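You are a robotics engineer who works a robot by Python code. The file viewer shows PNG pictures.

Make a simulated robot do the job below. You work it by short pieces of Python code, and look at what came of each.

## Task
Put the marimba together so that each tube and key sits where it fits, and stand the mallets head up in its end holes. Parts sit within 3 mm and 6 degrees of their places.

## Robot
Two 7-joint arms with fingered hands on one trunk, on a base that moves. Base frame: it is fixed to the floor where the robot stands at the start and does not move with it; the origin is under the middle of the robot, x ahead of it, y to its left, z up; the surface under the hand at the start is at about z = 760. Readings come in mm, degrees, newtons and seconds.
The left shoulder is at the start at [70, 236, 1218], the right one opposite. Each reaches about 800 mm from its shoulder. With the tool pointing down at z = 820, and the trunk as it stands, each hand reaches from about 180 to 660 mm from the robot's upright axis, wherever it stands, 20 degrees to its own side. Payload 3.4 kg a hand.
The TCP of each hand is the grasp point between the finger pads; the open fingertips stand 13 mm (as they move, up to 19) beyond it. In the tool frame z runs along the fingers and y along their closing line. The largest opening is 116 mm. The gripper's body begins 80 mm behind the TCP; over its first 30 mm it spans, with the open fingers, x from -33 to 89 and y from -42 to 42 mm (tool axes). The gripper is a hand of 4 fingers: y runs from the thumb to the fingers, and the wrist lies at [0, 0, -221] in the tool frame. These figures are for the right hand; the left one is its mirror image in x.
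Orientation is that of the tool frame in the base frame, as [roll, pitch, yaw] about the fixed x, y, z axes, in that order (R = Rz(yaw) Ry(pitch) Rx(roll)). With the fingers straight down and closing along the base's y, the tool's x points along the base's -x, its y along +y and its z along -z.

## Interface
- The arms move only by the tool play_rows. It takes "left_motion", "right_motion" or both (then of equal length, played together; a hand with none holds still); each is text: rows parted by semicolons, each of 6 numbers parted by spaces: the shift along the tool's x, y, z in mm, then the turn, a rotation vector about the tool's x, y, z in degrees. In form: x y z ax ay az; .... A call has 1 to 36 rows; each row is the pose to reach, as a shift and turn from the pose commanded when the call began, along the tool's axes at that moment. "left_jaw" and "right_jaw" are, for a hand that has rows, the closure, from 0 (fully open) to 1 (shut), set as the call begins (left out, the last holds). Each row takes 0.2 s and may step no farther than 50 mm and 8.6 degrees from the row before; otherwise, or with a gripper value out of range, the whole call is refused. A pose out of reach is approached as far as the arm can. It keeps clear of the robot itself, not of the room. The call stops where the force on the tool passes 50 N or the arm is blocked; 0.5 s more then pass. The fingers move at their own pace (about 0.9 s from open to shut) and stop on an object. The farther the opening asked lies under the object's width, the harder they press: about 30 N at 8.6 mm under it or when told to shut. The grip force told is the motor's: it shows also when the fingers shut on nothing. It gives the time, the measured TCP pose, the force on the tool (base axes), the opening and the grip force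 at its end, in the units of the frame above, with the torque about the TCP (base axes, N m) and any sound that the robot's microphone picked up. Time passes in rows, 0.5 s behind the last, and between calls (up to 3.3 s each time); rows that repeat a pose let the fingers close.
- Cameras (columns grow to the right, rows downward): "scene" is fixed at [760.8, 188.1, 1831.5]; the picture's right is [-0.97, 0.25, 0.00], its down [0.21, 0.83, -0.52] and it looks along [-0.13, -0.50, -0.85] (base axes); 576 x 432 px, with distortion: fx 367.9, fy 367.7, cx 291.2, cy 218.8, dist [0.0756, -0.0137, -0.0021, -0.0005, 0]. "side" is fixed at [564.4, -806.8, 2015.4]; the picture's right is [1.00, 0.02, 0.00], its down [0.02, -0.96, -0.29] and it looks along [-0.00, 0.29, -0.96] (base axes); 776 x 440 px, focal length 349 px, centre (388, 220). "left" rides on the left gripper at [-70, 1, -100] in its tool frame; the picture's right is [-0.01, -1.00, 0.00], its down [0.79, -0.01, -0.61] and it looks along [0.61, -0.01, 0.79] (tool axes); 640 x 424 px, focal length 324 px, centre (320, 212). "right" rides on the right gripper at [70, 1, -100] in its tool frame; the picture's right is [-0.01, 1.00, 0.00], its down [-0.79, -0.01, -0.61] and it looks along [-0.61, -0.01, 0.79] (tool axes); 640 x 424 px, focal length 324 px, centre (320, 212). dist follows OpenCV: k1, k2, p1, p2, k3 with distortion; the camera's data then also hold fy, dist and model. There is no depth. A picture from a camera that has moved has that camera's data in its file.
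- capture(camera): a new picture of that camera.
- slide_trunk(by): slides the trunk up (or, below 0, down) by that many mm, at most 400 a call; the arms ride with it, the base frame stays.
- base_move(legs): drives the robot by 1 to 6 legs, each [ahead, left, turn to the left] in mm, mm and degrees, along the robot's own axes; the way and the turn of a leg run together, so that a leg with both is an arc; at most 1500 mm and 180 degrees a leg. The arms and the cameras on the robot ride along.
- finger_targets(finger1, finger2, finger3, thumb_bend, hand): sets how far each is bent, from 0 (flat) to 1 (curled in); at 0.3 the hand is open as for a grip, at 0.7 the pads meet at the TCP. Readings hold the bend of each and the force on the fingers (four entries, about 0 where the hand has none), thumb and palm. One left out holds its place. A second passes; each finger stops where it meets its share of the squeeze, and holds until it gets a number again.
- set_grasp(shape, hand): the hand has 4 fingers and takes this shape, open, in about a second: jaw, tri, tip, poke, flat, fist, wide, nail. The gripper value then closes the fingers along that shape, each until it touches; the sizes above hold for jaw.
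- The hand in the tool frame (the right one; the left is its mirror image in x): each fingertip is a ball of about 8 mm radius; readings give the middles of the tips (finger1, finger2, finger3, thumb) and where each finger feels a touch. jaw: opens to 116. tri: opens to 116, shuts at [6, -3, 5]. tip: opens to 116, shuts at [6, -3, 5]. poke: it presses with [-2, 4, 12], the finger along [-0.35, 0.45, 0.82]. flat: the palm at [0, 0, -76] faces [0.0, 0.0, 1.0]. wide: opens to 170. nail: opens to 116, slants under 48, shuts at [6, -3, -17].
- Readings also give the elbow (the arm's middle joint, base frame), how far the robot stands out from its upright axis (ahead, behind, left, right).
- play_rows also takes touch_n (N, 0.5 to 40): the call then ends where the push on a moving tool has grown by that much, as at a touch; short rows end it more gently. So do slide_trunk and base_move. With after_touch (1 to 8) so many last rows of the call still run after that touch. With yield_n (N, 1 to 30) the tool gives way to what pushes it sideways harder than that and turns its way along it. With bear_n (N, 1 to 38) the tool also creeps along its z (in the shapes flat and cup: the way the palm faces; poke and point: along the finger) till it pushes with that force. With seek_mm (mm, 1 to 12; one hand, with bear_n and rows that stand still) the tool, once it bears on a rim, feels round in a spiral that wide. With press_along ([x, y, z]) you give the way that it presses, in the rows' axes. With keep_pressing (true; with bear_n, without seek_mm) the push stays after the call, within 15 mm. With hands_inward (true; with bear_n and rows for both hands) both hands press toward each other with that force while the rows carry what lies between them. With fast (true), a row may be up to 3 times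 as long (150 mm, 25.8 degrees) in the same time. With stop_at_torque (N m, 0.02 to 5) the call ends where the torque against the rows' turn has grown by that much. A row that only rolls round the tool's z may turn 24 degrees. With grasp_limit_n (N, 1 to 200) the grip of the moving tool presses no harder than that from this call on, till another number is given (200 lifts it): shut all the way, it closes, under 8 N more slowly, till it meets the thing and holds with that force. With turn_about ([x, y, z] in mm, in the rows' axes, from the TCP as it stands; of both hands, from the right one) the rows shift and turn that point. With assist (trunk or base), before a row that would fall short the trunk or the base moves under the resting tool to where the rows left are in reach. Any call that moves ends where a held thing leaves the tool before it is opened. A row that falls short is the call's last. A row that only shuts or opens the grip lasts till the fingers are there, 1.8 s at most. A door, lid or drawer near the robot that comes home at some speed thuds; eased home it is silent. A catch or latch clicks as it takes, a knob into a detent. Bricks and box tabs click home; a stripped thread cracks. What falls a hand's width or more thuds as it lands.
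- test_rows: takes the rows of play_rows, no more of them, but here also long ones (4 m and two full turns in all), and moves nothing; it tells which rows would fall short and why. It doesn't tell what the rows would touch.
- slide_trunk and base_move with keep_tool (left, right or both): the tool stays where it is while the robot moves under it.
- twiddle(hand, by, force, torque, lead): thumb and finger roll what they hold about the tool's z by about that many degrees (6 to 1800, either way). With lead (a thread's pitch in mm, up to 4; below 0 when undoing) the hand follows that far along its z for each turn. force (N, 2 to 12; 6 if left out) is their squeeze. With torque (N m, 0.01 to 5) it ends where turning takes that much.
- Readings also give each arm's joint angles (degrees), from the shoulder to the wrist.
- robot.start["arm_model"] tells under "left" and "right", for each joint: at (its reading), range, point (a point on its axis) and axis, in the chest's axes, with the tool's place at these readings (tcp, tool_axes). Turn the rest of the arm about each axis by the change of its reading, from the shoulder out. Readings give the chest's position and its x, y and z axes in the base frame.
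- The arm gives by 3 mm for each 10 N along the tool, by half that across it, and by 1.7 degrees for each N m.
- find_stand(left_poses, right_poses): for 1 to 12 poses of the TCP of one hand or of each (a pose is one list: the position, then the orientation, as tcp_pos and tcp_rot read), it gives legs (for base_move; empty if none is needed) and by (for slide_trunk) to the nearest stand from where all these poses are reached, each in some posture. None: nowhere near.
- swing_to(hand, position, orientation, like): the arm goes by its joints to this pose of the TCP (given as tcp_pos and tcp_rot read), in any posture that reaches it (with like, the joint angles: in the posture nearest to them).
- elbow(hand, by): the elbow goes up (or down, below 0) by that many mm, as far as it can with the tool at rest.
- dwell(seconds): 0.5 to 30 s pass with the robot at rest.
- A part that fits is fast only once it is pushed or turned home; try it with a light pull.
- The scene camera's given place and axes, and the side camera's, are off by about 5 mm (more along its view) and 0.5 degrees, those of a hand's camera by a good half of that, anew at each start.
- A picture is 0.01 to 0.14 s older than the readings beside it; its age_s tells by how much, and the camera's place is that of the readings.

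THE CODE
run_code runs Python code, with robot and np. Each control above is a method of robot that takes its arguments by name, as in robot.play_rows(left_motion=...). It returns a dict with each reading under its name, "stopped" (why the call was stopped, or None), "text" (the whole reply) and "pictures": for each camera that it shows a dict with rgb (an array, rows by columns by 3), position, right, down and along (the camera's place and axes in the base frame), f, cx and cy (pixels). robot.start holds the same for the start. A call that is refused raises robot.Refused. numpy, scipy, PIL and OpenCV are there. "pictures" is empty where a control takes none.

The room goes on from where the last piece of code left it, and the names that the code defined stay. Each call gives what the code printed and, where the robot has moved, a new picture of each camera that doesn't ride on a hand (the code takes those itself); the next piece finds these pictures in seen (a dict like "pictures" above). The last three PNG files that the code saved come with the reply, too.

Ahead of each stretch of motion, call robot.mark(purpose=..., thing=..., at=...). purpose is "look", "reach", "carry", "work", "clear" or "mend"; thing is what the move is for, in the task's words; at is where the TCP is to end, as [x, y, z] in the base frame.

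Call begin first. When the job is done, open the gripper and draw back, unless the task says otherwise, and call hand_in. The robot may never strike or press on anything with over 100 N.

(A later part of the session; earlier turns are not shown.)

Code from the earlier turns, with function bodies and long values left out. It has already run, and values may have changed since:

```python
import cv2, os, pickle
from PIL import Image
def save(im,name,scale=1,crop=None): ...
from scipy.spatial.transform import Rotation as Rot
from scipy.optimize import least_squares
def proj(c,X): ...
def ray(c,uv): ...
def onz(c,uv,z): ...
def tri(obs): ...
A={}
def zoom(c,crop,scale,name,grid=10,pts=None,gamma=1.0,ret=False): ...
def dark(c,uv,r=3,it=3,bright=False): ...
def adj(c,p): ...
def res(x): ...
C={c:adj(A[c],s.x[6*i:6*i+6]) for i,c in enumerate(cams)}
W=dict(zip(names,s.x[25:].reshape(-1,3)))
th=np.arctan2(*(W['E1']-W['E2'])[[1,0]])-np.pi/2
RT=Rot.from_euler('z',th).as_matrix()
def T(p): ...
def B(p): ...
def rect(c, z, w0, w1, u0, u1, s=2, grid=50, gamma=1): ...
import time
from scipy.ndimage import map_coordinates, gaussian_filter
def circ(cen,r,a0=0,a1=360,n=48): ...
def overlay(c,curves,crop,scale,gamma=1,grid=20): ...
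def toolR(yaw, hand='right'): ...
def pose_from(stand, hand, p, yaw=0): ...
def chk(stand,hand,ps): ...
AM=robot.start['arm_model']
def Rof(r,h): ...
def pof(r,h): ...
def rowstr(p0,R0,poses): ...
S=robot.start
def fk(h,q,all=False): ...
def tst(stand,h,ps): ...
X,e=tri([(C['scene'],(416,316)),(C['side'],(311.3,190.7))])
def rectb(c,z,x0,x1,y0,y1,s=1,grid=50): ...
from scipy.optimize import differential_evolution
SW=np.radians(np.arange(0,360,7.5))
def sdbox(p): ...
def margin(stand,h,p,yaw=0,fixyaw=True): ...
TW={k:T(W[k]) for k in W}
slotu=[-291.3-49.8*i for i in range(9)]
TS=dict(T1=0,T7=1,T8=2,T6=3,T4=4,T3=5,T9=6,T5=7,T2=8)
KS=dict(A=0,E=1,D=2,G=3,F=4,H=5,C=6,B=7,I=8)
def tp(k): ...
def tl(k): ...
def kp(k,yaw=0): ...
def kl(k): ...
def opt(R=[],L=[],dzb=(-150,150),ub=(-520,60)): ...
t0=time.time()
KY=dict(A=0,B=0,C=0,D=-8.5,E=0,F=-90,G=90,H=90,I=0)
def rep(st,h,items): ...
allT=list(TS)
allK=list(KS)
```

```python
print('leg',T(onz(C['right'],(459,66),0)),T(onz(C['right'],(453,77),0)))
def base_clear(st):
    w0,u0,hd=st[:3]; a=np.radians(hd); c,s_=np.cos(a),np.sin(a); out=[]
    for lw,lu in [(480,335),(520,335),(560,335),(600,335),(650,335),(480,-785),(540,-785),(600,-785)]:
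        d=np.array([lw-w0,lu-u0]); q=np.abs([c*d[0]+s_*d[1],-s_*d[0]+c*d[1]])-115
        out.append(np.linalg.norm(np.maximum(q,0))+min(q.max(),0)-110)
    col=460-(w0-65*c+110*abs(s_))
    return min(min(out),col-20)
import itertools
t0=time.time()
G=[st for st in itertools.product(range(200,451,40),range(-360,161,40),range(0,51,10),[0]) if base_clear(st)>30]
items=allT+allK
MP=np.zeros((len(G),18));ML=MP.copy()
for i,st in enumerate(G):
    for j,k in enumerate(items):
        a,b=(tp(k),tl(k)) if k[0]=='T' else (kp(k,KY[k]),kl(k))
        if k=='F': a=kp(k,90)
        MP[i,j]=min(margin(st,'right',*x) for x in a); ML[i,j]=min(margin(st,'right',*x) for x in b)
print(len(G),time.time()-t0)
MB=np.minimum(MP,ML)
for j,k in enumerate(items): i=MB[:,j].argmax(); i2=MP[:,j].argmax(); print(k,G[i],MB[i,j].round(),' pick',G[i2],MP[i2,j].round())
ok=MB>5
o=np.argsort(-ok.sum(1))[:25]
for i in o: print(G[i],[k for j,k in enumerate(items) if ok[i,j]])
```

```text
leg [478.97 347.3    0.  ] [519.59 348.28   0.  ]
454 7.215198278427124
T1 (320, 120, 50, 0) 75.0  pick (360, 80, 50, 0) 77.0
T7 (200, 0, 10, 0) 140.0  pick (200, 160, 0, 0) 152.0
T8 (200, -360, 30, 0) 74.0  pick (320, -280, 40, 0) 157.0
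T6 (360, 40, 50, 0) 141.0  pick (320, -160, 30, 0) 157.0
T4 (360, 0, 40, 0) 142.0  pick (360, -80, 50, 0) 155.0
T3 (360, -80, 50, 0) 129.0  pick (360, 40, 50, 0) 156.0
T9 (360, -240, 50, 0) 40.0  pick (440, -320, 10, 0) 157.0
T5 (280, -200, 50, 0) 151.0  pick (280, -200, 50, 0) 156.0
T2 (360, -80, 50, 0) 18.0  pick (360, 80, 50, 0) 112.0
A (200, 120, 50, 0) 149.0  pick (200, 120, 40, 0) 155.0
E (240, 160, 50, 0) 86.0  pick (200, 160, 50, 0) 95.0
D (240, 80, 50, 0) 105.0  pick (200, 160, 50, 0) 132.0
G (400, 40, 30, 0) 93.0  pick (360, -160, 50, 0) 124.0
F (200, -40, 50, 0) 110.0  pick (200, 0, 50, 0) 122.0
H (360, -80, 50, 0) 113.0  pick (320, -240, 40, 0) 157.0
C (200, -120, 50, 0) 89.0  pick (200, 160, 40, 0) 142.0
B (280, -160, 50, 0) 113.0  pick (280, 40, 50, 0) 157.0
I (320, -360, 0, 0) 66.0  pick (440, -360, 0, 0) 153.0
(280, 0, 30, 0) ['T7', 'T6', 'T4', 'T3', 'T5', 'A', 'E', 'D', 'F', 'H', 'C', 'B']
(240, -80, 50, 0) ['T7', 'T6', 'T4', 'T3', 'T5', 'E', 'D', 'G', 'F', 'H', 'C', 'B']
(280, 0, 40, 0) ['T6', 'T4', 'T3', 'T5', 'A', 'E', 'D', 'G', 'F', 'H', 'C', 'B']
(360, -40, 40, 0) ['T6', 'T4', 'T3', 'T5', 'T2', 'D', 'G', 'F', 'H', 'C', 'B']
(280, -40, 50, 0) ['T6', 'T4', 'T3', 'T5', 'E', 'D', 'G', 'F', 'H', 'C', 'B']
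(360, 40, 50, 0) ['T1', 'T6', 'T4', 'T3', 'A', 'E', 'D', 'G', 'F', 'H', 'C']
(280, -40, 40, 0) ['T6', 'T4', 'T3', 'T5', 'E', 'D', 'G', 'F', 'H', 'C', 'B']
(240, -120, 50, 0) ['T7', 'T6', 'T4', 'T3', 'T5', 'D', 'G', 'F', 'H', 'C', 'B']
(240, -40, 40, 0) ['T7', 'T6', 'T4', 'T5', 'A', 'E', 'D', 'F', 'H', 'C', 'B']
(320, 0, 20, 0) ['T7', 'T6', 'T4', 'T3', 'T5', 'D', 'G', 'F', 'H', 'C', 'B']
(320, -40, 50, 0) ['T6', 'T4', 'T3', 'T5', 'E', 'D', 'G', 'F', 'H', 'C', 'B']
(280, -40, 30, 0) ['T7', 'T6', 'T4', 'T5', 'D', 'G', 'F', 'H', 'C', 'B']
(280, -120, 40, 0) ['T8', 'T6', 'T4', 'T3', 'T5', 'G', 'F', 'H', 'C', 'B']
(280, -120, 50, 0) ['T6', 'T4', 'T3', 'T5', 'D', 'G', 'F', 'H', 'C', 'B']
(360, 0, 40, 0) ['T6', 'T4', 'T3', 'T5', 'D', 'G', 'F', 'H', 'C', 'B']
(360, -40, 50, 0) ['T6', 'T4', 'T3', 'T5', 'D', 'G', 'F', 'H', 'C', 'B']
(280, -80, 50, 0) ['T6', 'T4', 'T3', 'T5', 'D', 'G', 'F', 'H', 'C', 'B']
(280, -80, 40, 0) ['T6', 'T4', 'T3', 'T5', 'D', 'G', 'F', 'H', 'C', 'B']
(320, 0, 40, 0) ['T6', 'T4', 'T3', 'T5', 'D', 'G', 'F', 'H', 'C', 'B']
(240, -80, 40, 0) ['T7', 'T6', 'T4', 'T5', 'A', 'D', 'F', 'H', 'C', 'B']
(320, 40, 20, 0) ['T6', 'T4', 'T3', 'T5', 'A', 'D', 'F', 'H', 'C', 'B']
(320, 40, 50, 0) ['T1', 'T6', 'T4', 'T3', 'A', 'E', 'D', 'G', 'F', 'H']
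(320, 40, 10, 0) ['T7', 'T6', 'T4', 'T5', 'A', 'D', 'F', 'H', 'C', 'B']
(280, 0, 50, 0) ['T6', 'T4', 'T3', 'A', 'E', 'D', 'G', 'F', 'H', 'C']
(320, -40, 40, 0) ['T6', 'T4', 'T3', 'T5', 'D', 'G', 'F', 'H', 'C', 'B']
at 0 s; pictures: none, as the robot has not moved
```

```python
KY['F']=90
def opt(R=[],dzb=(-1,1),ub=(-520,160),hb=(-10,55)):
    f=lambda x:-min([margin(x,'right',*a) for a in R]+[(base_clear(x)-25)*3])
    s=differential_evolution(f,[(150,450),ub,hb,dzb],seed=1,popsize=10,maxiter=25,tol=.02,polish=False)
    return tuple(np.round(s.x).astype(int).tolist()),round(-s.fun)
def tt(*ks): return sum([tp(k)+tl(k) for k in ks],[])
def kk(ks): return sum([kp(k,KY[k])+kl(k) for k in ks],[])
for name,R,dzb in [('1a',tt('T1','T6','T4','T3','T5')+tp('T2'),(-1,1)),('1b',tt('T1','T7','T6','T4','T3')+tp('T2'),(-1,1)),('1c',tt('T1','T6','T4','T3')+tp('T2'),(-1,1)),
   ('2a',tt('T8','T9')+tl('T2')+kk('I'),(-1,1)),('2b',tt('T8','T9','T5')+tl('T2')+kk('I'),(-1,1)),('2c',tt('T8','T9','T7')+tl('T2')+kk('I'),(-1,1)),('2d',tt('T8','T9','T7','T5')+tl('T2')+kk('I'),(-1,1)),
   ('3',kk('AEDGFHCB'),(-150,0)),('3b',kk('AEDGFHCB')+tt('T7'),(-50,0)),('3c',kk('AEDFC')+tt('T7'),(-50,0))]:
    st,m=opt(R,dzb); print(name,st,m,round(base_clear(st))); rep(st,'right',allT+allK)
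print('back wall',T(onz(C['left'],(250,225),0)),T(onz(C['left'],(460,285),0)))
```

```text
1a (327, -16, 52, 1) -5 66
(327, -16, 52, 1) right T1 -7/-6 | T7 -94/36 | T8 -63/80 | T6 152/126 | T4 139/134 | T3 123/89 | T9 -160/43 | T5 106/-2 | T2 42/-50 | A 34/-14 | E 21/28 | D 53/74 | G 67/121 | F 63/144 | H 47/97 | C 59/48 | B 115/0 | I -214/-48
1b (239, 82, 48, 1) -18 124
(239, 82, 48, 1) right T1 -19/112 | T7 -18/130 | T8 -179/109 | T6 41/69 | T4 42/26 | T3 41/-16 | T9 -276/-61 | T5 98/-106 | T2 3/-153 | A 117/107 | E 62/147 | D 101/123 | G -42/79 | F 91/34 | H -66/-10 | C 100/-57 | B 115/-104 | I -319/-151
1c (343, 59, 47, 1) 38 61
(343, 59, 47, 1) right T1 38/38 | T7 -107/83 | T8 -109/129 | T6 136/129 | T4 144/84 | T3 138/38 | T9 -207/-8 | T5 118/-55 | T2 78/-103 | A 46/31 | E 13/77 | D 66/124 | G 51/141 | F 43/93 | H 10/44 | C 37/-3 | B 112/-52 | I -264/-101
2a (188, -507, 39, -1) 51 175
(188, -507, 39, -1) right T1 -547/39 | T7 -101/46 | T8 100/53 | T6 -55/62 | T4 -244/72 | T3 -305/74 | T9 50/60 | T5 -119/55 | T2 -460/58 | A -72/40 | E -419/45 | D -359/53 | G -158/64 | F -344/79 | H 12/68 | C -213/54 | B -186/48 | I 90/51
2b (363, -230, 0, -1) 25 142
(363, -230, 0, -1) right T1 -369/13 | T7 7/29 | T8 102/25 | T6 65/16 | T4 -96/15 | T3 -150/25 | T9 24/44 | T5 24/70 | T2 -290/101 | A -15/24 | E -239/29 | D -183/19 | G -44/8 | F -165/8 | H 85/18 | C -43/37 | B -32/64 | I 25/96
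2c (278, -308, 20, -1) 37 185
(278, -308, 20, -1) right T1 -408/37 | T7 38/49 | T8 109/48 | T6 42/31 | T4 -127/23 | T3 -183/24 | T9 37/36 | T5 -5/55 | T2 -327/81 | A 13/37 | E -279/50 | D -222/41 | G -66/24 | F -204/16 | H 75/17 | C -80/29 | B -64/49 | I 46/76
2d (329, -242, 9, 0) 25 158
(329, -242, 9, 0) right T1 -366/28 | T7 40/42 | T8 103/23 | T6 67/14 | T4 -94/14 | T3 -147/24 | T9 25/43 | T5 26/69 | T2 -288/101 | A -10/29 | E -238/35 | D -182/16 | G -42/6 | F -163/6 | H 87/17 | C -41/36 | B -30/63 | I 25/95
3 (217, -108, 52, -138) 31 176
(217, -108, 52, -138) right T1 -147/22 | T7 24/44 | T8 -42/66 | T6 106/81 | T4 34/97 | T3 8/79 | T9 -129/44 | T5 138/9 | T2 -79/-29 | A 36/30 | E 33/52 | D 60/79 | G 32/110 | F 89/122 | H 71/111 | C 78/71 | B 134/29 | I -142/-13
3b (228, -80, 47, -48) 12 176
(228, -80, 47, -48) right T1 -136/12 | T7 14/36 | T8 -46/67 | T6 105/102 | T4 34/120 | T3 9/110 | T9 -139/71 | T5 130/31 | T2 -79/-10 | A 72/12 | E 19/36 | D 54/67 | G 12/102 | F 89/139 | H 45/128 | C 78/85 | B 123/41 | I -164/-2
3c (206, -12, 40, -42) 31 208
(206, -12, 40, -42) right T1 -133/61 | T7 30/77 | T8 -103/93 | T6 57/110 | T4 3/94 | T3 -15/58 | T9 -195/19 | T5 91/-20 | T2 -87/-62 | A 105/64 | E 33/91 | D 55/116 | G -32/132 | F 96/114 | H -8/73 | C 92/31 | B 94/-11 | I -219/-55
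back wall [-578.54   77.61    0.  ] [ -607.41 -1190.81     0.  ]
at 0 s; pictures: none, as the robot has not moved
```

```python
LOG=[]; VIEWS=[]
cur=dict(robot.start)
def upd(r,show=True,h='right'):
    global cur
    cur=r; LOG.append({k:v for k,v in r.items() if k!='pictures'})
    if show:
        Rm=RT.T@Rof(r,h); zt=Rm[:,2]
        print('t %.1f'%r['t'],'stop:',r['stopped'],'| tcp(T)',T(pof(r,h)),'yaw %.2f'%yawof(Rof(r,h),h),'tilt',np.degrees(zt[:2]),'| F',T(r[h+'_force']),'open',r[h+'_grip_width'],'grip',r[h+'_gripper_force'],'| q',np.round(r[h+'_joint angles']).astype(int), r.get('sound',''))
    return r
def yawof(R,h='right'):
    x=(RT.T@R)[:,0]*(-1 if h=='right' else 1); return np.degrees(np.arctan2(x[1],x[0]))
def snap(cam='right',n=6,tag=''):
    ps=[robot.capture(camera=cam)['pictures'][cam] for i in range(n)]
    c=dict(ps[-1]); c['rgb']=np.clip(np.mean([p['rgb'] for p in ps],axis=0)+.5,0,255).astype(np.uint8)
    c['cam']=cam; c['tag']=tag
    if cam in('left','right'): c['tp']=pof(cur,cam); c['tR']=Rof(cur,cam); c['tips']=np.array(cur[cam+'_fingertips'])
    VIEWS.append(c); return c
def leg_to(stand):
    x,y,hd=cur['robot x, y, heading']; tgt=B([stand[0],stand[1],0])[:2]; dth=stand[2]+np.degrees(th)-hd
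    a=np.radians(hd+dth/2); d=tgt-[x,y]; k=1 if abs(dth)<1e-3 else np.radians(dth/2)/np.sin(np.radians(dth/2))
    return [float(k*(np.cos(a)*d[0]+np.sin(a)*d[1])),float(k*(-np.sin(a)*d[0]+np.cos(a)*d[1])),float(dth)]
def stand_now():
    x,y,hd=cur['robot x, y, heading']; return np.r_[T([x,y,0])[:2],hd-np.degrees(th)]
def mark(purpose,thing,pT): robot.mark(purpose=purpose,thing=thing,at=[float(v) for v in B(pT)])
A['right'].update(cam='right',tp=pof(S,'right'),tR=Rof(S,'right'),tips=np.array(S['right_fingertips']))
lg=leg_to((343,55,46)); print(lg)
mark('reach','largest tube',[905,312,927])
r=upd(robot.base_move(legs=[lg])); print(r['text']); print(stand_now())
v1=snap(tag='stand1'); save(v1['rgb'],'a.png',2)
```

```text
[319.6377248307998, -141.90792193331808, 26.38453128528864]
t 2.9 stop: None | tcp(T) [ 818.77   53.44 1175.2 ] yaw 45.82 tilt [-0.28 -0.15] | F [-0.76  0.05  0.6 ] open 115.9 grip 0.1 | q [ 16 113  11 122 -56  99 124] 
t: 2.9
left_tcp_pos: [797.7, 69.8, 1156.1]
left_tcp_rot: [179.8, -0.2, -153.9]
left_force: [0.1, -0.6, -0.3]
left_moment: [0.01, -0.04, 0.01]
left_grip_width: 116.0
left_gripper_force: 0.1
left_shape: jaw
left_bend: [0.3, 0.3, 0.3, 0.3]
left_finger forces: [0.1, 0.0, 0.1, 0.0, 0.1, 0.1]
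left_fingertips: [[-18.4, 65.8, 4.7], [18.8, 65.6, 5.2], [19.2, -65.6, 5.4], [-18.7, -65.9, 5.5]]
left_joint angles: [109.0, -5.5, -85.2, 59.1, -75.0, 102.0, -23.0]
left_elbow: [552.8, 244.2, 1310.3]
right_tcp_pos: [788.8, -225.9, 1175.2]
right_tcp_rot: [179.9, -0.3, -153.9]
right_force: [-0.7, 0.3, 0.6]
right_moment: [0.01, 0.01, -0.01]
right_grip_width: 115.9
right_gripper_force: 0.1
right_shape: jaw
right_bend: [0.3, 0.3, 0.3, 0.3]
right_finger forces: [0.0, 0.0, 0.2, 0.0, 0.1, 0.0]
right_fingertips: [[19.2, 65.3, 4.7], [-19.3, 65.6, 4.9], [-19.0, -66.1, 5.2], [18.4, -66.0, 5.1]]
right_joint angles: [15.5, 113.2, 10.6, 122.0, -56.3, 99.2, 123.8]
right_elbow: [612.3, -466.5, 1334.1]
trunk travel left (down, up): [-725.0, 215.0]
robot x, y, heading: [340.5, -59.0, 26.0]
stands out: [565.0, 263.0, 291.0, 564.0]
chest position: [344.9, -63.3, 1217.7]
chest axes: [[0.8978, 0.4404, -0.0033], [-0.4404, 0.8978, 0.002], [0.0038, -0.0003, 1.0]]
[340.44  59.33  45.72]
at 3 s; pictures: scene, side, a.png
```

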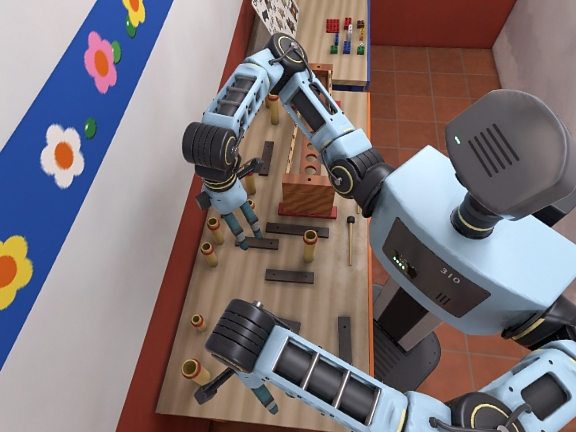

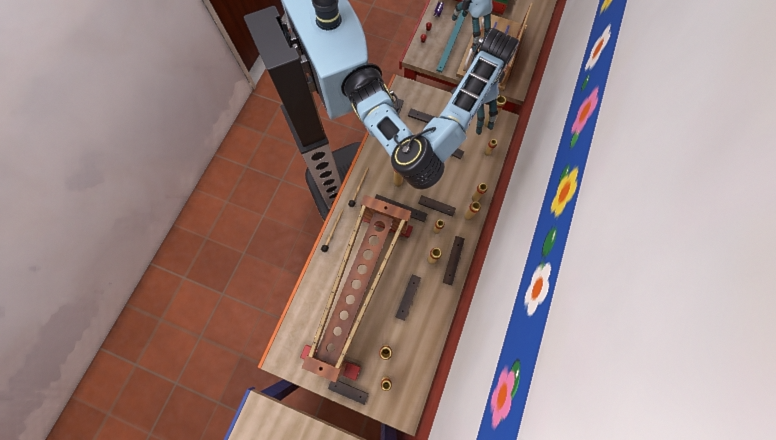

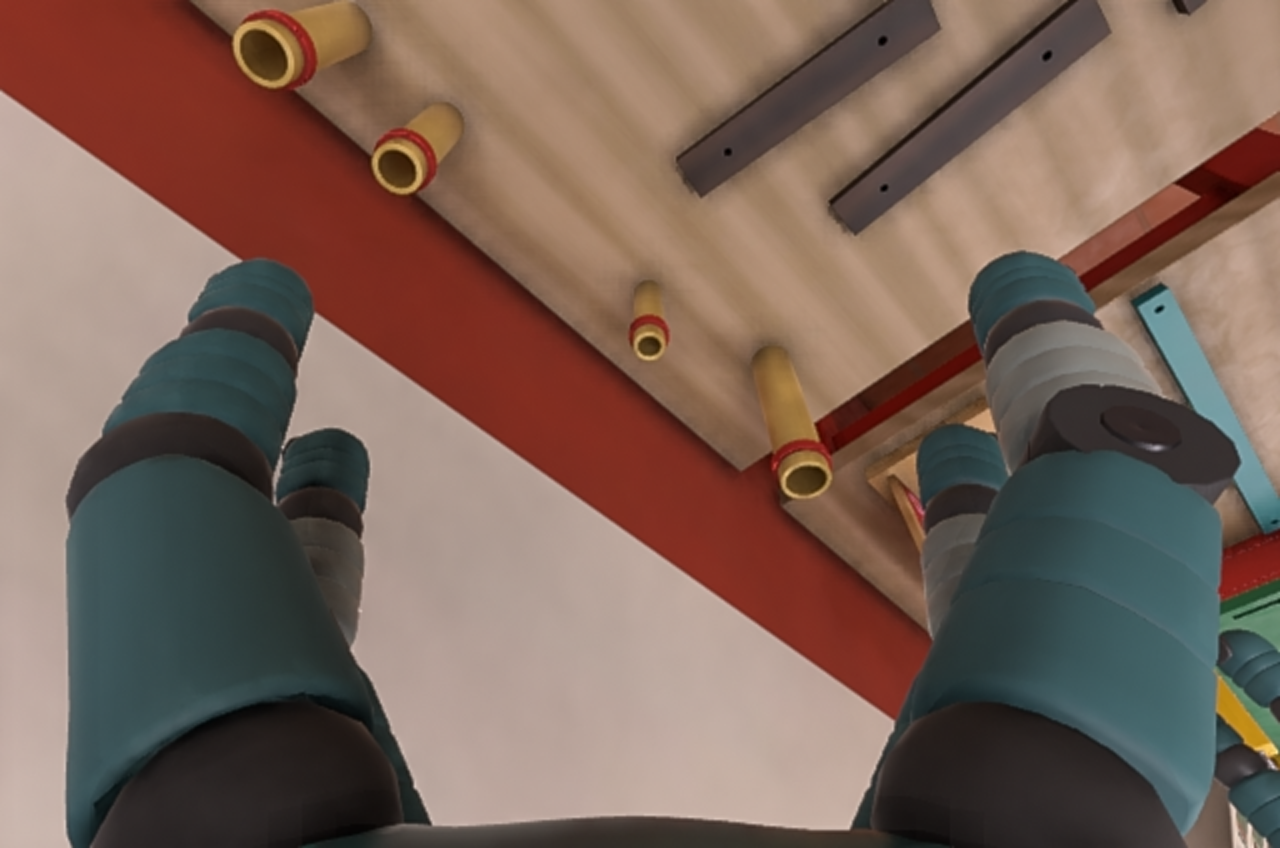

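```python
def chan(c,wts=(1/3,1/3,1/3),sig=0.6,lin=False):
    g=c['rgb'].astype(float)
    if lin: g=255*(g/255)**2.2
    g=g@np.array(wts); return gaussian_filter(g,sig) if sig else g
def edges(g,uv,nrm,R=3,sign=1,thr=2):
    ts=np.arange(-R,R+.01,.25); pts=uv[:,None,:]+ts[None,:,None]*nrm[:,None,:]
    tg=np.stack([-nrm[:,1],nrm[:,0]],-1); I=0
    for o in(-.7,0,.7):
        q=pts+o*tg[:,None,:]; I=I+map_coordinates(g,[q[...,1],q[...,0]],order=3,mode='nearest')/3
    d=np.gradient(I,axis=1)*4; d=np.abs(d) if sign==0 else d*sign
    k=d[:,1:-1].argmax(1)+1; i=np.arange(len(uv)); a,b,c_=d[i,k-1],d[i,k],d[i,k+1]
    off=ts[k]+.25*np.clip(.5*(a-c_)/np.minimum(a-2*b+c_,-1e-9),-1,1)
    ok=(b>thr)&(b>=a)&(b>=c_)&(uv[:,0]>2)&(uv[:,1]>2)&(uv[:,0]<g.shape[1]-3)&(uv[:,1]<g.shape[0]-3)
    return uv+off[:,None]*nrm,ok,b
def fitcirc(c,cen,r,sign=1,R=(4,2,1.5),arc=(0,360),n=48,fixr=False,g=None,thr=2,mask=None):
    # horizontal circle at the height of cen; sign +1: brighter outside
    if g is None: g=chan(c)
    x=np.array([cen[0],cen[1],r],float); z=cen[2]
    for Rr in R:
        f=lambda x,k=0:proj(c,circ([x[0],x[1],z],(r if fixr else x[2])+k,arc[0],arc[1],n))
        uv=f(x); a2=proj(c,circ([x[0],x[1],z],x[2],arc[0]+.5,arc[1]+.5,n)); t=a2-uv; nr=np.stack([t[:,1],-t[:,0]],-1); nr/=np.linalg.norm(nr,axis=1)[:,None]
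        nr*=np.sign(((f(x,.1)-uv)*nr).sum(1))[:,None]
        e,ok,b=edges(g,uv,nr,Rr,sign,thr)
        if mask is not None: ok&=mask(uv)
        if ok.sum()<6: return None
        s=least_squares(lambda x:np.r_[(((f(x)-e)*nr).sum(1))[ok],(x[2]-r)*(1 if fixr else 1e-3)],x,loss='cauchy',f_scale=.3); x=s.x
    return dict(cen=np.array([x[0],x[1],z]),r=x[2],uv=proj(c,[x[0],x[1],z]),n=int(ok.sum()),rms=float(np.median(np.abs(s.fun[:-1]))),e=e[ok])
# nominal mount of the right camera, in the tool frame
for c in [A['right'],v1]:
    print(c['tR'].T@(c['position']-c['tp']), c['tR'].T@c['right'], c['tR'].T@c['down'], c['tR'].T@c['along'])
Mn=np.mean([c['tR'].T@np.array([c['right'],c['down'],c['along']]).T for c in [A['right'],v1]],0); U,_,Vt=np.linalg.svd(Mn); Mn=U@Vt
pn=np.mean([c['tR'].T@(c['position']-c['tp']) for c in [A['right'],v1]],0)
print(np.round(Mn,4).tolist(),pn)
HE=np.zeros(6)
def camof(c,he=None,dp=np.zeros(6)):
    he=HE if he is None else he
    tR=Rot.from_rotvec(np.radians(dp[3:])).as_matrix()@c['tR']; tp_=c['tp']+dp[:3]
    M=tR@Rot.from_rotvec(np.radians(he[3:])).as_matrix()@Mn
    o=dict(c); o['position']=tp_+tR@(pn+he[:3]); o['right'],o['down'],o['along']=M.T; return o
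R0=A['right']['tR']; x=s_he=np.array([2.78,0.14,-0.88,-0.15,-0.21,0.06]); HE=np.r_[R0.T@x[:3],R0.T@x[3:]]
c=camof(v1)
pts=[W[k] for k in ['KD1','KD2','KE1','KE2','T1','T2','T3','T4']]
Image.fromarray(overlay(c,[np.array(pts)],(100,0,600,270),3)).save('a.png')
for k,r0 in [('T1',13.5),('T2',8),('T3',10),('T4',11)]:
    f=fitcirc(c,W[k],r0); f2=fitcirc(c,f['cen'],f['r']+3.5,sign=-1,R=(1.5,1.2)); print(k,T(f['cen'])-TW[k],f['r'],f['n'],f['rms'],'outer',f2['r'])
```

```text
[ 72.27   1.07 -98.97] [-0.01  1.    0.  ] [-0.79 -0.01 -0.61] [-0.61 -0.01  0.79]
[ 71.24   1.75 -99.73] [-0.01  1.   -0.  ] [-0.79 -0.01 -0.61] [-0.61 -0.    0.79]
[[-0.0103, -0.7939, -0.6079], [0.9999, -0.0077, -0.0068], [0.0007, -0.608, 0.794]] [ 71.76   1.41 -99.35]
T1 [2.15 0.76 0.  ] 14.406040046244348 48 0.0500171940694384 outer 18.173938837480595
T2 [1.95 2.32 0.  ] 8.442574211514893 48 0.022706298899153213 outer 12.03249003635792
T3 [2.22 1.82 0.  ] 10.917432996965067 48 0.0679224936513232 outer 14.36944923723095
T4 [2.08 1.38 0.  ] 11.731148466144598 48 0.0462829357776076 outer 14.977529043004928
at 3 s; pictures: a.png
```

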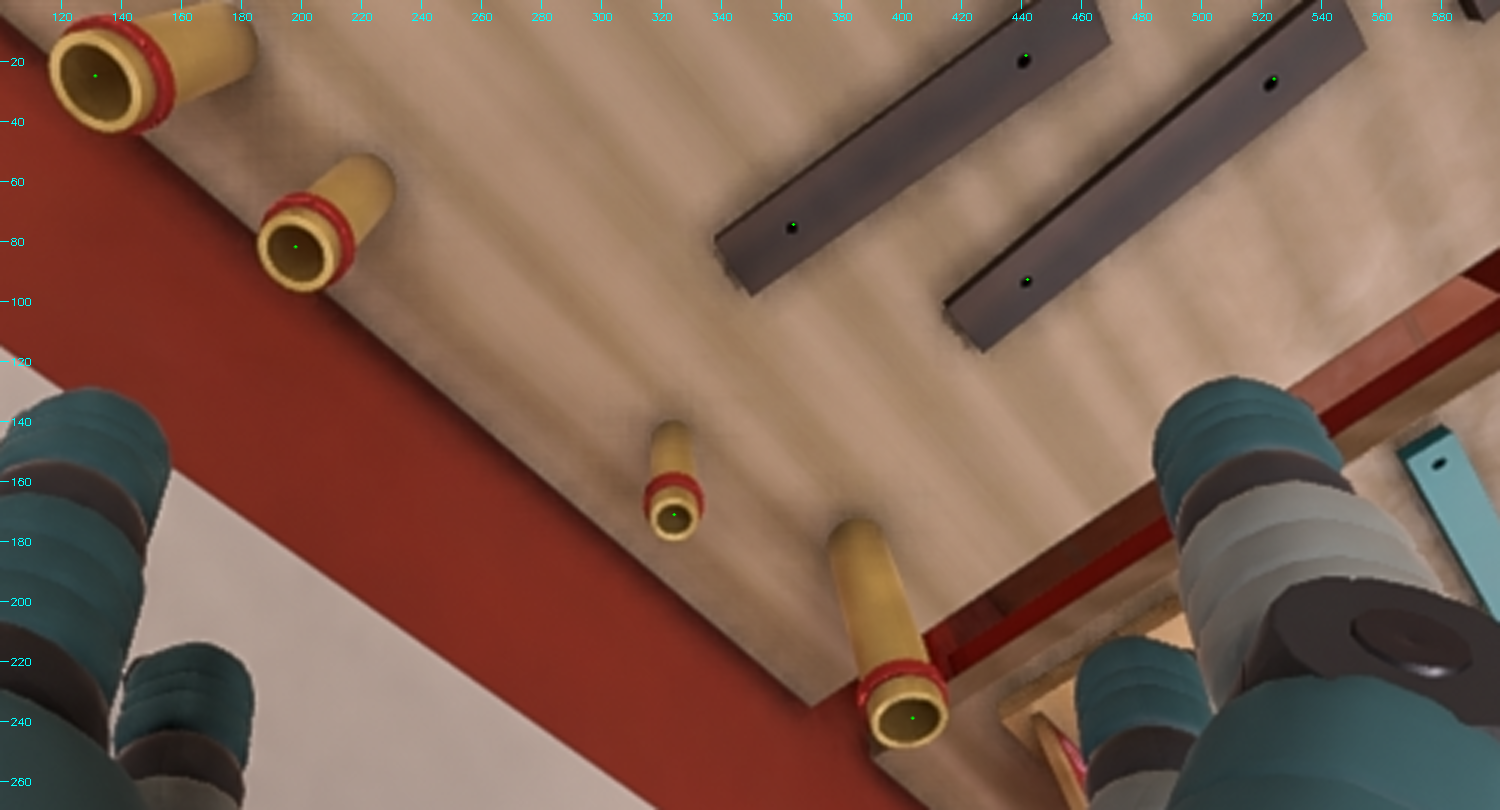

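```python
from scipy.spatial.transform import Slerp
pn=np.array([70.,1,-100])
def dense(p0,R0,wps,blend=60):
    Ps=[np.asarray(p0,float)]+[np.asarray(w[0],float) for w in wps]; Rs=[R0]+[w[1] for w in wps]
    bl=[0]+[(w[2] if len(w)>2 else blend) for w in wps]
    sl=Slerp(np.arange(len(Ps)),Rot.from_matrix(np.array(Rs)))
    out=[];par=[]; a=Ps[0]; ta=0
    for i in range(1,len(Ps)):
        L0=max(np.linalg.norm(Ps[i]-Ps[i-1]),1e-6)
        if i<len(Ps)-1:
            L1=max(np.linalg.norm(Ps[i+1]-Ps[i]),1e-6); f0=min(bl[i]/L0,.5 if i>1 else .95); f1=min(bl[i]/L1,.5 if i<len(Ps)-2 else .95)
            b=Ps[i]+(Ps[i-1]-Ps[i])*f0; c=Ps[i]+(Ps[i+1]-Ps[i])*f1
        else: f0=0; b=Ps[i]
        for t in np.linspace(0,1,40,endpoint=False): out.append(a+(b-a)*t); par.append(ta+(i-f0-ta)*t)
        if i<len(Ps)-1:
            for t in np.linspace(0,1,30,endpoint=False):
                out.append((1-t)**2*b+2*t*(1-t)*Ps[i]+t*t*c); par.append((1-t)**2*(i-f0)+2*t*(1-t)*i+t*t*(i+f1))
            a=c; ta=i+f1
    out.append(Ps[-1]); par.append(len(Ps)-1)
    return np.array(out),np.array(par),sl
def path(p0,R0,wps,v=44,wv=7.5,N=None,blend=60,ease=(1.5,2.5)):
    X,par,sl=dense(p0,R0,wps,blend); Rr=sl(np.clip(par,0,par[-1]))
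    ds=np.maximum(np.linalg.norm(np.diff(X,axis=0),axis=1)/v,np.degrees((Rr[:-1].inv()*Rr[1:]).magnitude())/wv)+1e-9
    s=np.r_[0,np.cumsum(ds)]
    def prof(n):
        i=np.arange(n)+.5; return np.minimum(1,np.minimum(i/ease[0] if ease[0] else 1,(n-i)/ease[1] if ease[1] else 1))
    n=1
    while prof(n).sum()<s[-1]: n+=1
    if N is not None: n=max(n,N)
    w=np.cumsum(prof(n)); w=w/w[-1]*s[-1]
    Pp=np.stack([np.interp(w,s,X[:,k]) for k in range(3)],-1); Rm=sl(np.clip(np.interp(w,s,par),0,par[-1])).as_matrix()
    return list(zip(Pp,Rm))
def WP(w,u,z,yaw=0,blend=60,h='right'): return (B([w,u,z]),toolR(yaw,h),blend)
def jaw(op): return float(np.clip(1-op/116,0,1))
def robp(x,y,z):
    X,Y,hd=cur['robot x, y, heading']; a=np.radians(hd); return np.array([X+x*np.cos(a)-y*np.sin(a),Y+x*np.sin(a)+y*np.cos(a),z])
p1=TW['T1']+[1,0.5,0]
pl,Rl=pof(cur,'left'),Rof(cur,'left'); pr,Rr=pof(cur,'right'),Rof(cur,'right')
wl=[(robp(440,230,1150),Rl,150),(robp(230,420,1120),Rl)]
wr=[WP(850,150,1120,42,100),WP(p1[0],p1[1],p1[2]+90,40,60),WP(p1[0],p1[1],p1[2]+50,40)]
PL=path(pl,Rl,wl); PR=path(pr,Rr,wr,N=len(PL)); PL=path(pl,Rl,wl,N=len(PR)); print(len(PL),len(PR))
ml,mr=rowstr(pl,Rl,PL),rowstr(pr,Rr,PR)
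t=robot.test_rows(left_motion=ml,right_motion=mr); print(t['text'])
if 'short' not in t['text']:
    mark('reach','largest tube',p1)
    r=upd(robot.play_rows(left_motion=ml,right_motion=mr,right_jaw=jaw(46))); print(r['text'])
    v2=snap(tag='hover T1'); save(v2['rgb'],'a.png',2)
```

```text
16 16
right hand would fall short: row 14, 15, 16 (row 14: joint 1, 2 at its end (1 is at the shoulder); short by 19.0 mm and 0.0 degrees; another posture of the arm reaches the last pose; with assist the robot looks for a place from which the rows are in reach)
left fingertips at the last pose, as now bent (base frame): [[347.0, 487.0, 1114.0], [313.0, 470.0, 1114.0], [371.0, 351.0, 1114.0], [405.0, 368.0, 1114.0]]
right fingertips at the last pose, as now bent (base frame): [[915.0, 44.0, 974.0], [950.0, 57.0, 974.0], [996.0, -66.0, 974.0], [961.0, -80.0, 974.0]]
at 3 s; pictures: scene, side
```

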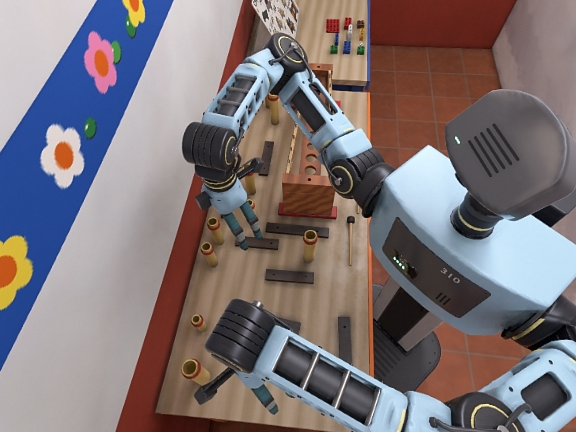

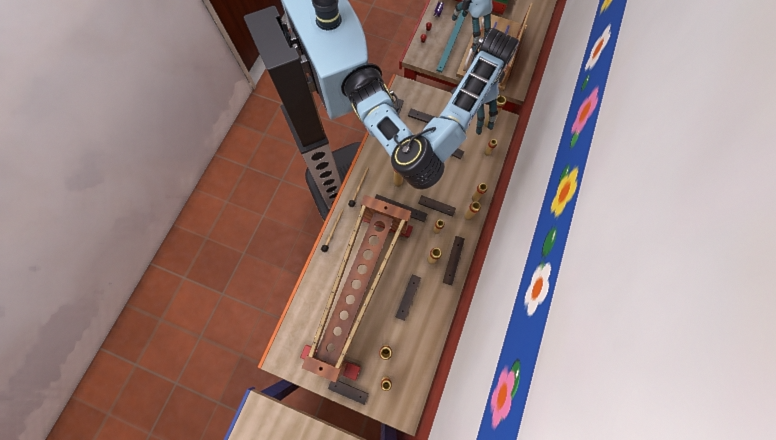

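```python
def chest():
    x,y,hd=cur['robot x, y, heading']; Rc=Rot.from_euler('z',hd,degrees=True).as_matrix()
    p,R=fk('right',cur['right_joint angles']); return pof(cur,'right')-Rc@p,Rc
def ik(h,p,R,q0,wq=0.02):
    pc,Rc=chest(); pt=Rc.T@(p-pc); Rt=Rc.T@R; rg=np.array(AM[h]['range'])
    def f(q):
        a,b=fk(h,q); return np.r_[a-pt,3*Rot.from_matrix(Rt.T@b).as_rotvec(degrees=True),wq*(q-q0)]
    s=least_squares(f,np.clip(q0,rg[:,0]+1,rg[:,1]-1),bounds=(rg[:,0],rg[:,1])); return s.x,np.linalg.norm(s.fun[:6])
def showq(h,qs):
    pc,Rc=chest()
    for q in qs:
        p,R,pts,_=fk(h,q,True); print(np.round(q).astype(int),'tcp',np.round(T(pc+Rc@p)),'z',np.round(T(Rc@R[:,2]),2),'wrist',np.round(T(pc+Rc@pts[5])),'elbow',np.round(T(pc+Rc@pts[3])))
q0=np.array(cur['right_joint angles'])
ph,Rh=B([p1[0],p1[1],p1[2]+50]),toolR(40)
for g in [[100,10,-85,55,-75,90,130],[110,20,-50,55,-45,70,130],[110,0,0,55,0,60,100]]:
    q1,e=ik('right',ph,Rh,np.array(g,float)); print(e); showq('right',[q0+(q1-q0)*t for t in np.linspace(0,1,7)])
# other routes by rows
for nm,wr in [('low',[WP(800,-20,1060,46,60),WP(830,100,1020,42,100),WP(p1[0],p1[1],p1[2]+70,40,40),WP(p1[0],p1[1],p1[2]+50,40)]),
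   ('fwd',[WP(890,130,1175,46,60),WP(p1[0],p1[1],p1[2]+150,40,80),WP(p1[0],p1[1],p1[2]+50,40)]),
   ('down',[WP(820,60,1000,46,60),WP(p1[0],p1[1],p1[2]+70,40,40),WP(p1[0],p1[1],p1[2]+50,40)])]:
    PR=path(pr,Rr,wr,N=16); PL=path(pl,Rl,wl,N=len(PR))
    print(nm,robot.test_rows(left_motion=rowstr(pl,Rl,PL),right_motion=rowstr(pr,Rr,PR))['text'].split('\n')[0])
```

```text
0.009119434680685682
[ 16 113  11 122 -56  99 124] tcp [ 819.   53. 1175.] z [ 0.  0. -1.] wrist [ 818.   53. 1397.] elbow [ 741. -234. 1332.]
[ 28 100  -7 113 -61  97 125] tcp [ 865.   62. 1144.] z [-0.13  0.21 -0.97] wrist [ 892.   16. 1359.] elbow [ 760. -244. 1269.]
[ 41  87 -25 105 -66  95 126] tcp [ 892.   95. 1096.] z [-0.24  0.33 -0.91] wrist [ 945.   23. 1299.] elbow [ 785. -223. 1214.]
[ 54  74 -43  96 -71  92 127] tcp [ 898.  152. 1046.] z [-0.33  0.34 -0.88] wrist [ 970.   76. 1241.] elbow [ 810. -176. 1178.]
[ 67  61 -61  88 -76  90 128] tcp [ 889.  216. 1004.] z [-0.35  0.27 -0.9 ] wrist [ 966.  157. 1203.] elbow [ 830. -113. 1168.]
[ 79  48 -79  79 -81  88 129] tcp [885. 272. 977.] z [-0.25  0.14 -0.96] wrist [ 940.  242. 1190.] elbow [ 838.  -45. 1184.]
[ 92  36 -97  71 -86  85 131] tcp [906. 312. 977.] z [-0. -0. -1.] wrist [ 906.  312. 1199.] elbow [ 829.   18. 1222.]
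0.009413150650769895
[ 16 113  11 122 -56  99 124] tcp [ 819.   53. 1175.] z [ 0.  0. -1.] wrist [ 818.   53. 1397.] elbow [ 741. -234. 1332.]
[ 28 100  -7 113 -61  97 125] tcp [ 865.   62. 1144.] z [-0.13  0.21 -0.97] wrist [ 892.   16. 1359.] elbow [ 760. -244. 1269.]
[ 41  87 -25 105 -66  95 126] tcp [ 892.   95. 1096.] z [-0.24  0.33 -0.91] wrist [ 945.   22. 1299.] elbow [ 785. -223. 1214.]
[ 54  74 -43  96 -71  92 127] tcp [ 898.  152. 1046.] z [-0.33  0.34 -0.88] wrist [ 970.   76. 1241.] elbow [ 810. -176. 1178.]
[ 67  61 -61  88 -76  90 128] tcp [ 889.  216. 1004.] z [-0.35  0.27 -0.9 ] wrist [ 966.  157. 1203.] elbow [ 830. -113. 1168.]
[ 79  48 -79  79 -81  88 129] tcp [885. 272. 977.] z [-0.25  0.14 -0.96] wrist [ 940.  242. 1190.] elbow [ 838.  -45. 1184.]
[ 92  36 -97  71 -86  85 131] tcp [906. 312. 977.] z [-0. -0. -1.] wrist [ 906.  312. 1199.] elbow [ 829.   18. 1222.]
0.02082962527378978
[ 16 113  11 122 -56  99 124] tcp [ 819.   53. 1175.] z [ 0.  0. -1.] wrist [ 818.   53. 1397.] elbow [ 741. -234. 1332.]
[ 27 100  -6 113 -62  98 125] tcp [ 867.   60. 1146.] z [-0.11  0.2  -0.97] wrist [ 891.   16. 1362.] elbow [ 760. -243. 1270.]
[ 39  87 -22 105 -68  96 126] tcp [ 898.   89. 1099.] z [-0.21  0.31 -0.93] wrist [ 944.   20. 1305.] elbow [ 784. -223. 1215.]
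[ 51  74 -39  96 -74  94 127] tcp [ 908.  142. 1048.] z [-0.29  0.33 -0.9 ] wrist [ 972.   70. 1248.] elbow [ 809. -178. 1177.]
[ 63  62 -55  88 -80  92 128] tcp [ 902.  206. 1006.] z [-0.31  0.26 -0.92] wrist [ 971.  149. 1209.] elbow [ 828. -116. 1163.]
[ 75  49 -72  79 -86  91 130] tcp [895. 265. 979.] z [-0.23  0.13 -0.97] wrist [ 945.  236. 1193.] elbow [ 836.  -48. 1173.]
[ 87  36 -88  71 -92  89 131] tcp [906. 312. 977.] z [-0. -0. -1.] wrist [ 906.  312. 1199.] elbow [ 829.   17. 1205.]
low every row is in reach
fwd right hand would fall short: row 13, 14, 15, 16 (row 13: joint 1, 2 at its end (1 is at the shoulder); short by 15.0 mm and 0.0 degrees; another posture of the arm reaches the last pose; with assist the robot looks for a place from which the rows are in reach)
down every row is in reach
at 3 s; pictures: scene, side
```

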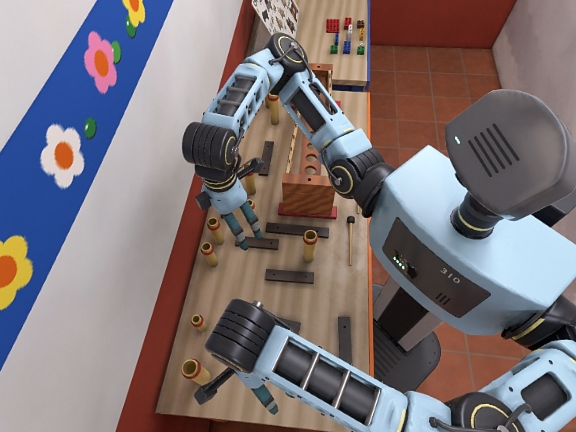

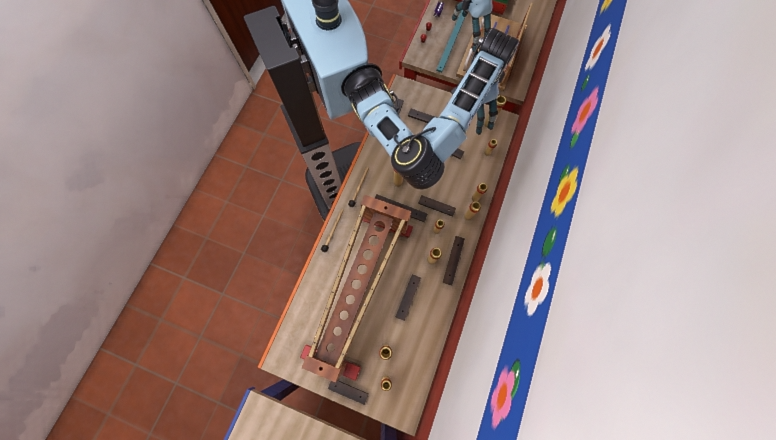

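```python
wr=[WP(820,60,1005,46,80),WP(p1[0],p1[1],p1[2]+72,40,40),WP(p1[0],p1[1],p1[2]+50,40)]
PR=path(pr,Rr,wr,N=17); PL=path(pl,Rl,wl,N=len(PR))
ml,mr=rowstr(pl,Rl,PL),rowstr(pr,Rr,PR)
t=robot.test_rows(left_motion=ml,right_motion=mr); print(t['text'])
if 'short' not in t['text']:
    mark('reach','largest tube',p1)
    r=upd(robot.play_rows(left_motion=ml,right_motion=mr,right_jaw=jaw(46))); print(r['text'])
    v2=snap(tag='hover T1'); save(v2['rgb'],'a.png',2); print('target',T(PR[-1][0]))
```

```text
every row is in reach
left fingertips at the last pose, as now bent (base frame): [[347.0, 487.0, 1114.0], [313.0, 470.0, 1114.0], [371.0, 351.0, 1114.0], [405.0, 368.0, 1114.0]]
right fingertips at the last pose, as now bent (base frame): [[915.0, 44.0, 974.0], [950.0, 57.0, 974.0], [996.0, -66.0, 974.0], [961.0, -80.0, 974.0]]
t 8.1 stop: None | tcp(T) [903.17 312.08 979.2 ] yaw 40.22 tilt [0.09 0.21] | F [1.26 0.03 0.9 ] open 45.3 grip 0.1 | q [  70   32  -60   71 -112  102  128] 
t: 8.1
left_tcp_pos: [356.5, 419.0, 1122.1]
left_tcp_rot: [179.9, -0.1, -153.9]
left_force: [0.3, 0.8, 0.1]
left_moment: [-0.02, -0.03, 0.01]
left_grip_width: 116.0
left_gripper_force: 0.0
left_shape: jaw
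left_bend: [0.3, 0.3, 0.3, 0.3]
left_finger forces: [0.0, 0.1, 0.0, 0.0, 0.1, 0.1]
left_fingertips: [[-18.4, 65.8, 4.7], [18.8, 65.6, 5.2], [19.2, -65.6, 5.4], [-18.7, -65.9, 5.5]]
left_joint angles: [100.8, 119.2, -69.3, 135.2, -71.4, 114.7, -70.9]
left_elbow: [90.8, 357.1, 1208.1]
right_tcp_pos: [955.5, -10.9, 979.2]
right_tcp_rot: [179.9, 0.2, -159.5]
right_force: [1.2, -0.4, 0.9]
right_moment: [0.03, -0.02, -0.01]
right_grip_width: 45.3
right_gripper_force: 0.1
right_shape: jaw
right_bend: [0.55, 0.55, 0.54, 0.54]
right_finger forces: [0.0, 0.1, 0.0, 0.0, 0.0, 0.1]
right_fingertips: [[19.5, 29.1, 4.4], [-19.3, 29.6, 4.2], [-18.6, -30.7, 4.3], [19.5, -30.8, 5.0]]
right_joint angles: [70.1, 32.3, -59.7, 71.3, -112.5, 101.9, 127.8]
right_elbow: [775.3, -253.6, 1150.0]
left joints allow a turn about the tool's z of: [100.0, -250.0]
right joints allow a turn about the tool's z of: [50.0, -300.0]
trunk travel left (down, up): [-725.0, 215.0]
robot x, y, heading: [340.5, -59.0, 26.0]
stands out: [623.0, 263.0, 553.0, 437.0]
chest position: [342.6, -62.3, 1219.5]
chest axes: [[0.8978, 0.4403, -0.0018], [-0.4403, 0.8978, -0.0006], [0.0013, 0.0014, 1.0]]
target [906.32 312.03 977.18]
at 8 s; pictures: scene, side, a.png
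```

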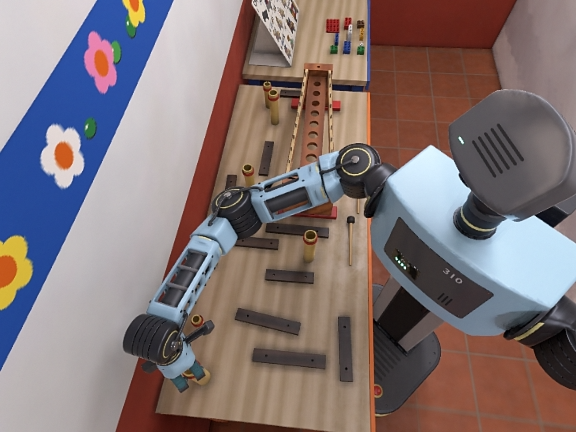

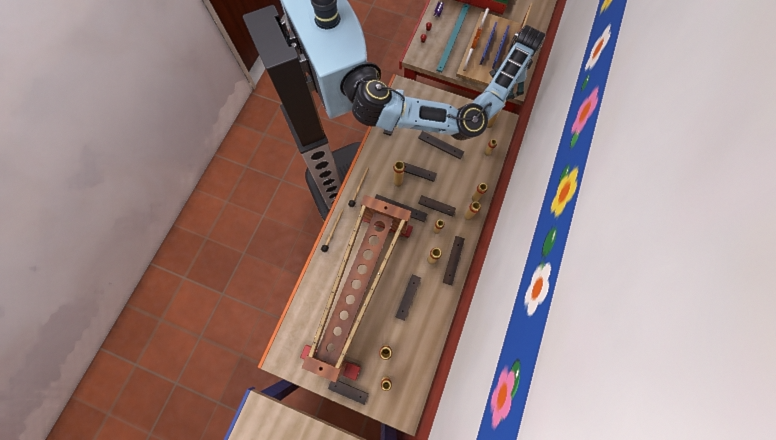

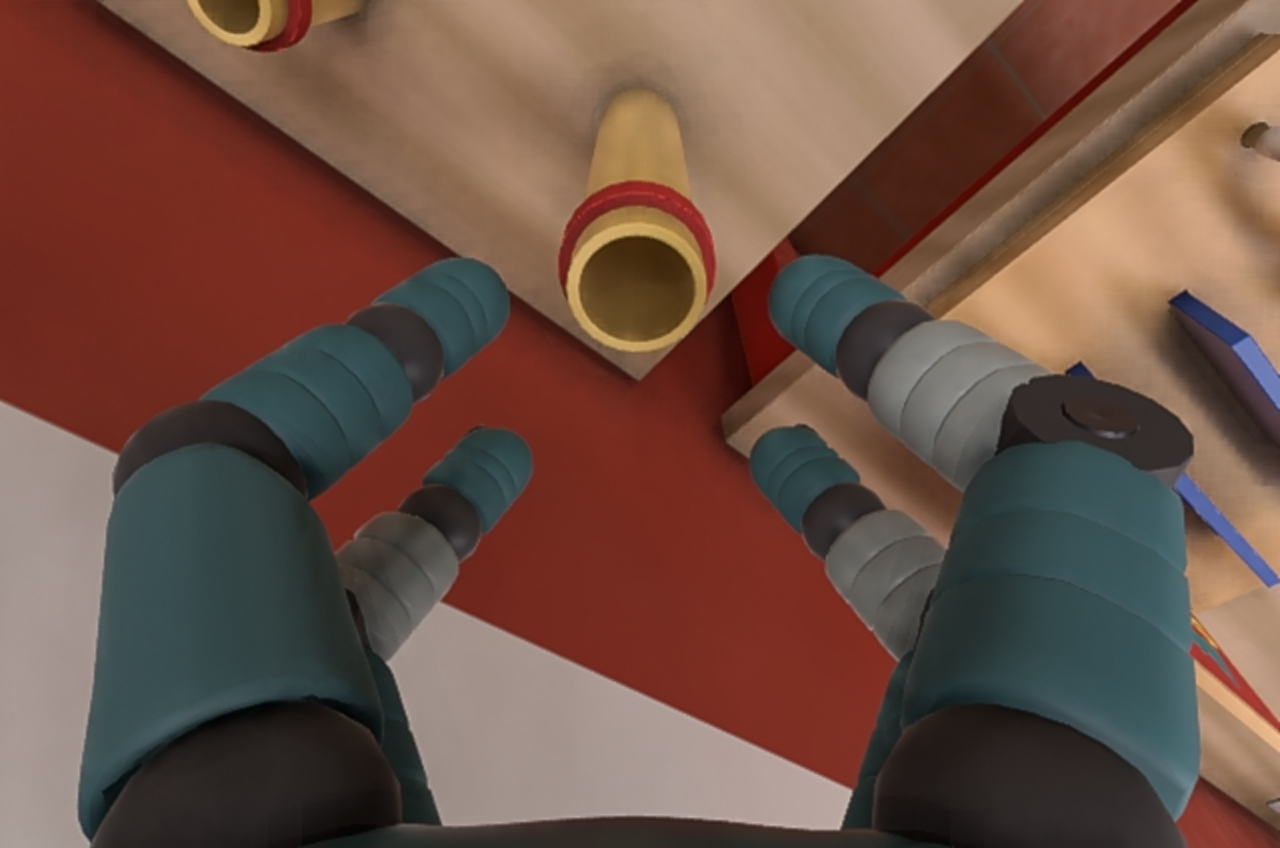

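```python
def toolcam(he=None):
    he=HE if he is None else he
    M=Rot.from_rotvec(np.radians(he[3:])).as_matrix()@Mn
    return dict(position=pn+he[:3],right=M[:,0],down=M[:,1],along=M[:,2],f=324.3,cx=320.,cy=212.)
def sil(c,X,r,ang):
    d=X-c['position']; L=np.linalg.norm(d); n=d/L; e1=np.cross(c['down'],n); e1/=np.linalg.norm(e1); e2=np.cross(n,e1)
    k=r*np.sqrt(1-(r/L)**2); a=np.radians(ang)
    return X-n*r*r/L+k*(np.cos(a)[:,None]*e1+np.sin(a)[:,None]*e2)
def colgrad_edges(c,uv,nr,R,thr=2):
    return edges(chan(c,(1,0,0)),uv,nr,R,1,thr)
def tipobs(v,y,he,r=8,R=5):
    tc=toolcam(he); out=[]
    for sx,sy in [(1,1),(-1,1),(-1,-1),(1,-1)]:
        X=np.array([18.8*sx,y*sy,5.]); ang=np.linspace(-105,35,24) if y<50 else np.linspace(-130,10,24)
        if sy>0: ang=180-ang
        uv=proj(tc,sil(tc,X,r,ang)); nr=proj(tc,sil(tc,X,r+.1,ang))-uv; nr/=np.linalg.norm(nr,axis=1)[:,None]
        e,ok,b=colgrad_edges(v,uv,nr,R); out.append((X,ang[ok],e[ok],nr[ok]))
    return out
he=HE.copy(); rr=8
for it in range(3):
    obs=sum([tipobs(v,y,he,rr,[6,3,2][it]) for v,y in [(v1,66),(v2,30.3)]],[])
    def f(x):
        tc=toolcam(x[:6]); o=[]
        for i,(X,ang,e,nr) in enumerate(obs):
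            X=X+[0,np.sign(X[1])*x[7+i//4],0]
            o+=list(((proj(tc,sil(tc,X,x[6],ang))-e)*nr).sum(1))
        return np.r_[o,x[:3]/3,x[3:6]/.3,x[7:]/.5]
    s=least_squares(f,np.r_[he,rr,0,0],loss='cauchy',f_scale=.7); he=s.x[:6]; rr=s.x[6]; print(s.x,np.median(np.abs(s.fun)))
print('earlier',HE)
tc=toolcam(he); tc['rgb']=v2['rgb']
cv=[sil(tc,np.array([18.8*sx,(30.3+s.x[8])*sy,5.]),rr,np.arange(0,360,15)) for sx in(1,-1) for sy in (1,-1)]
Image.fromarray(overlay(tc,cv,(160,30,480,300),4)).save('a.png')
def onx(uv,x):
    d=ray(tc,uv); return tc['position']+d*(x-tc['position'][0])/d[0]
print('DIP',onx((198,177),18.8),onx((443,175),18.8),'PIP',onx((108,243),18.8), 'far DIP',onx((221,261),-18.8))
```

```text
[ 1.07  0.33  4.9   0.1  -1.23  0.08 10.21  2.88  3.53] 0.4246473377678418
[-0.96  1.08  5.17  0.01  0.03  0.69 10.95  0.05 -0.13] 0.3272710318042392
[-1.01  1.2   4.98  0.03  0.07  0.84 10.94 -0.04 -0.15] 0.39086706825067485
earlier [-2.78  0.13  0.88  0.15 -0.21 -0.06]
DIP [ 18.8  -36.08 -10.67] [ 18.8   37.07 -12.46] PIP [ 18.8  -48.38 -39.59] far DIP [-18.8  -37.38  -9.24]
at 8 s; pictures: a.png
```

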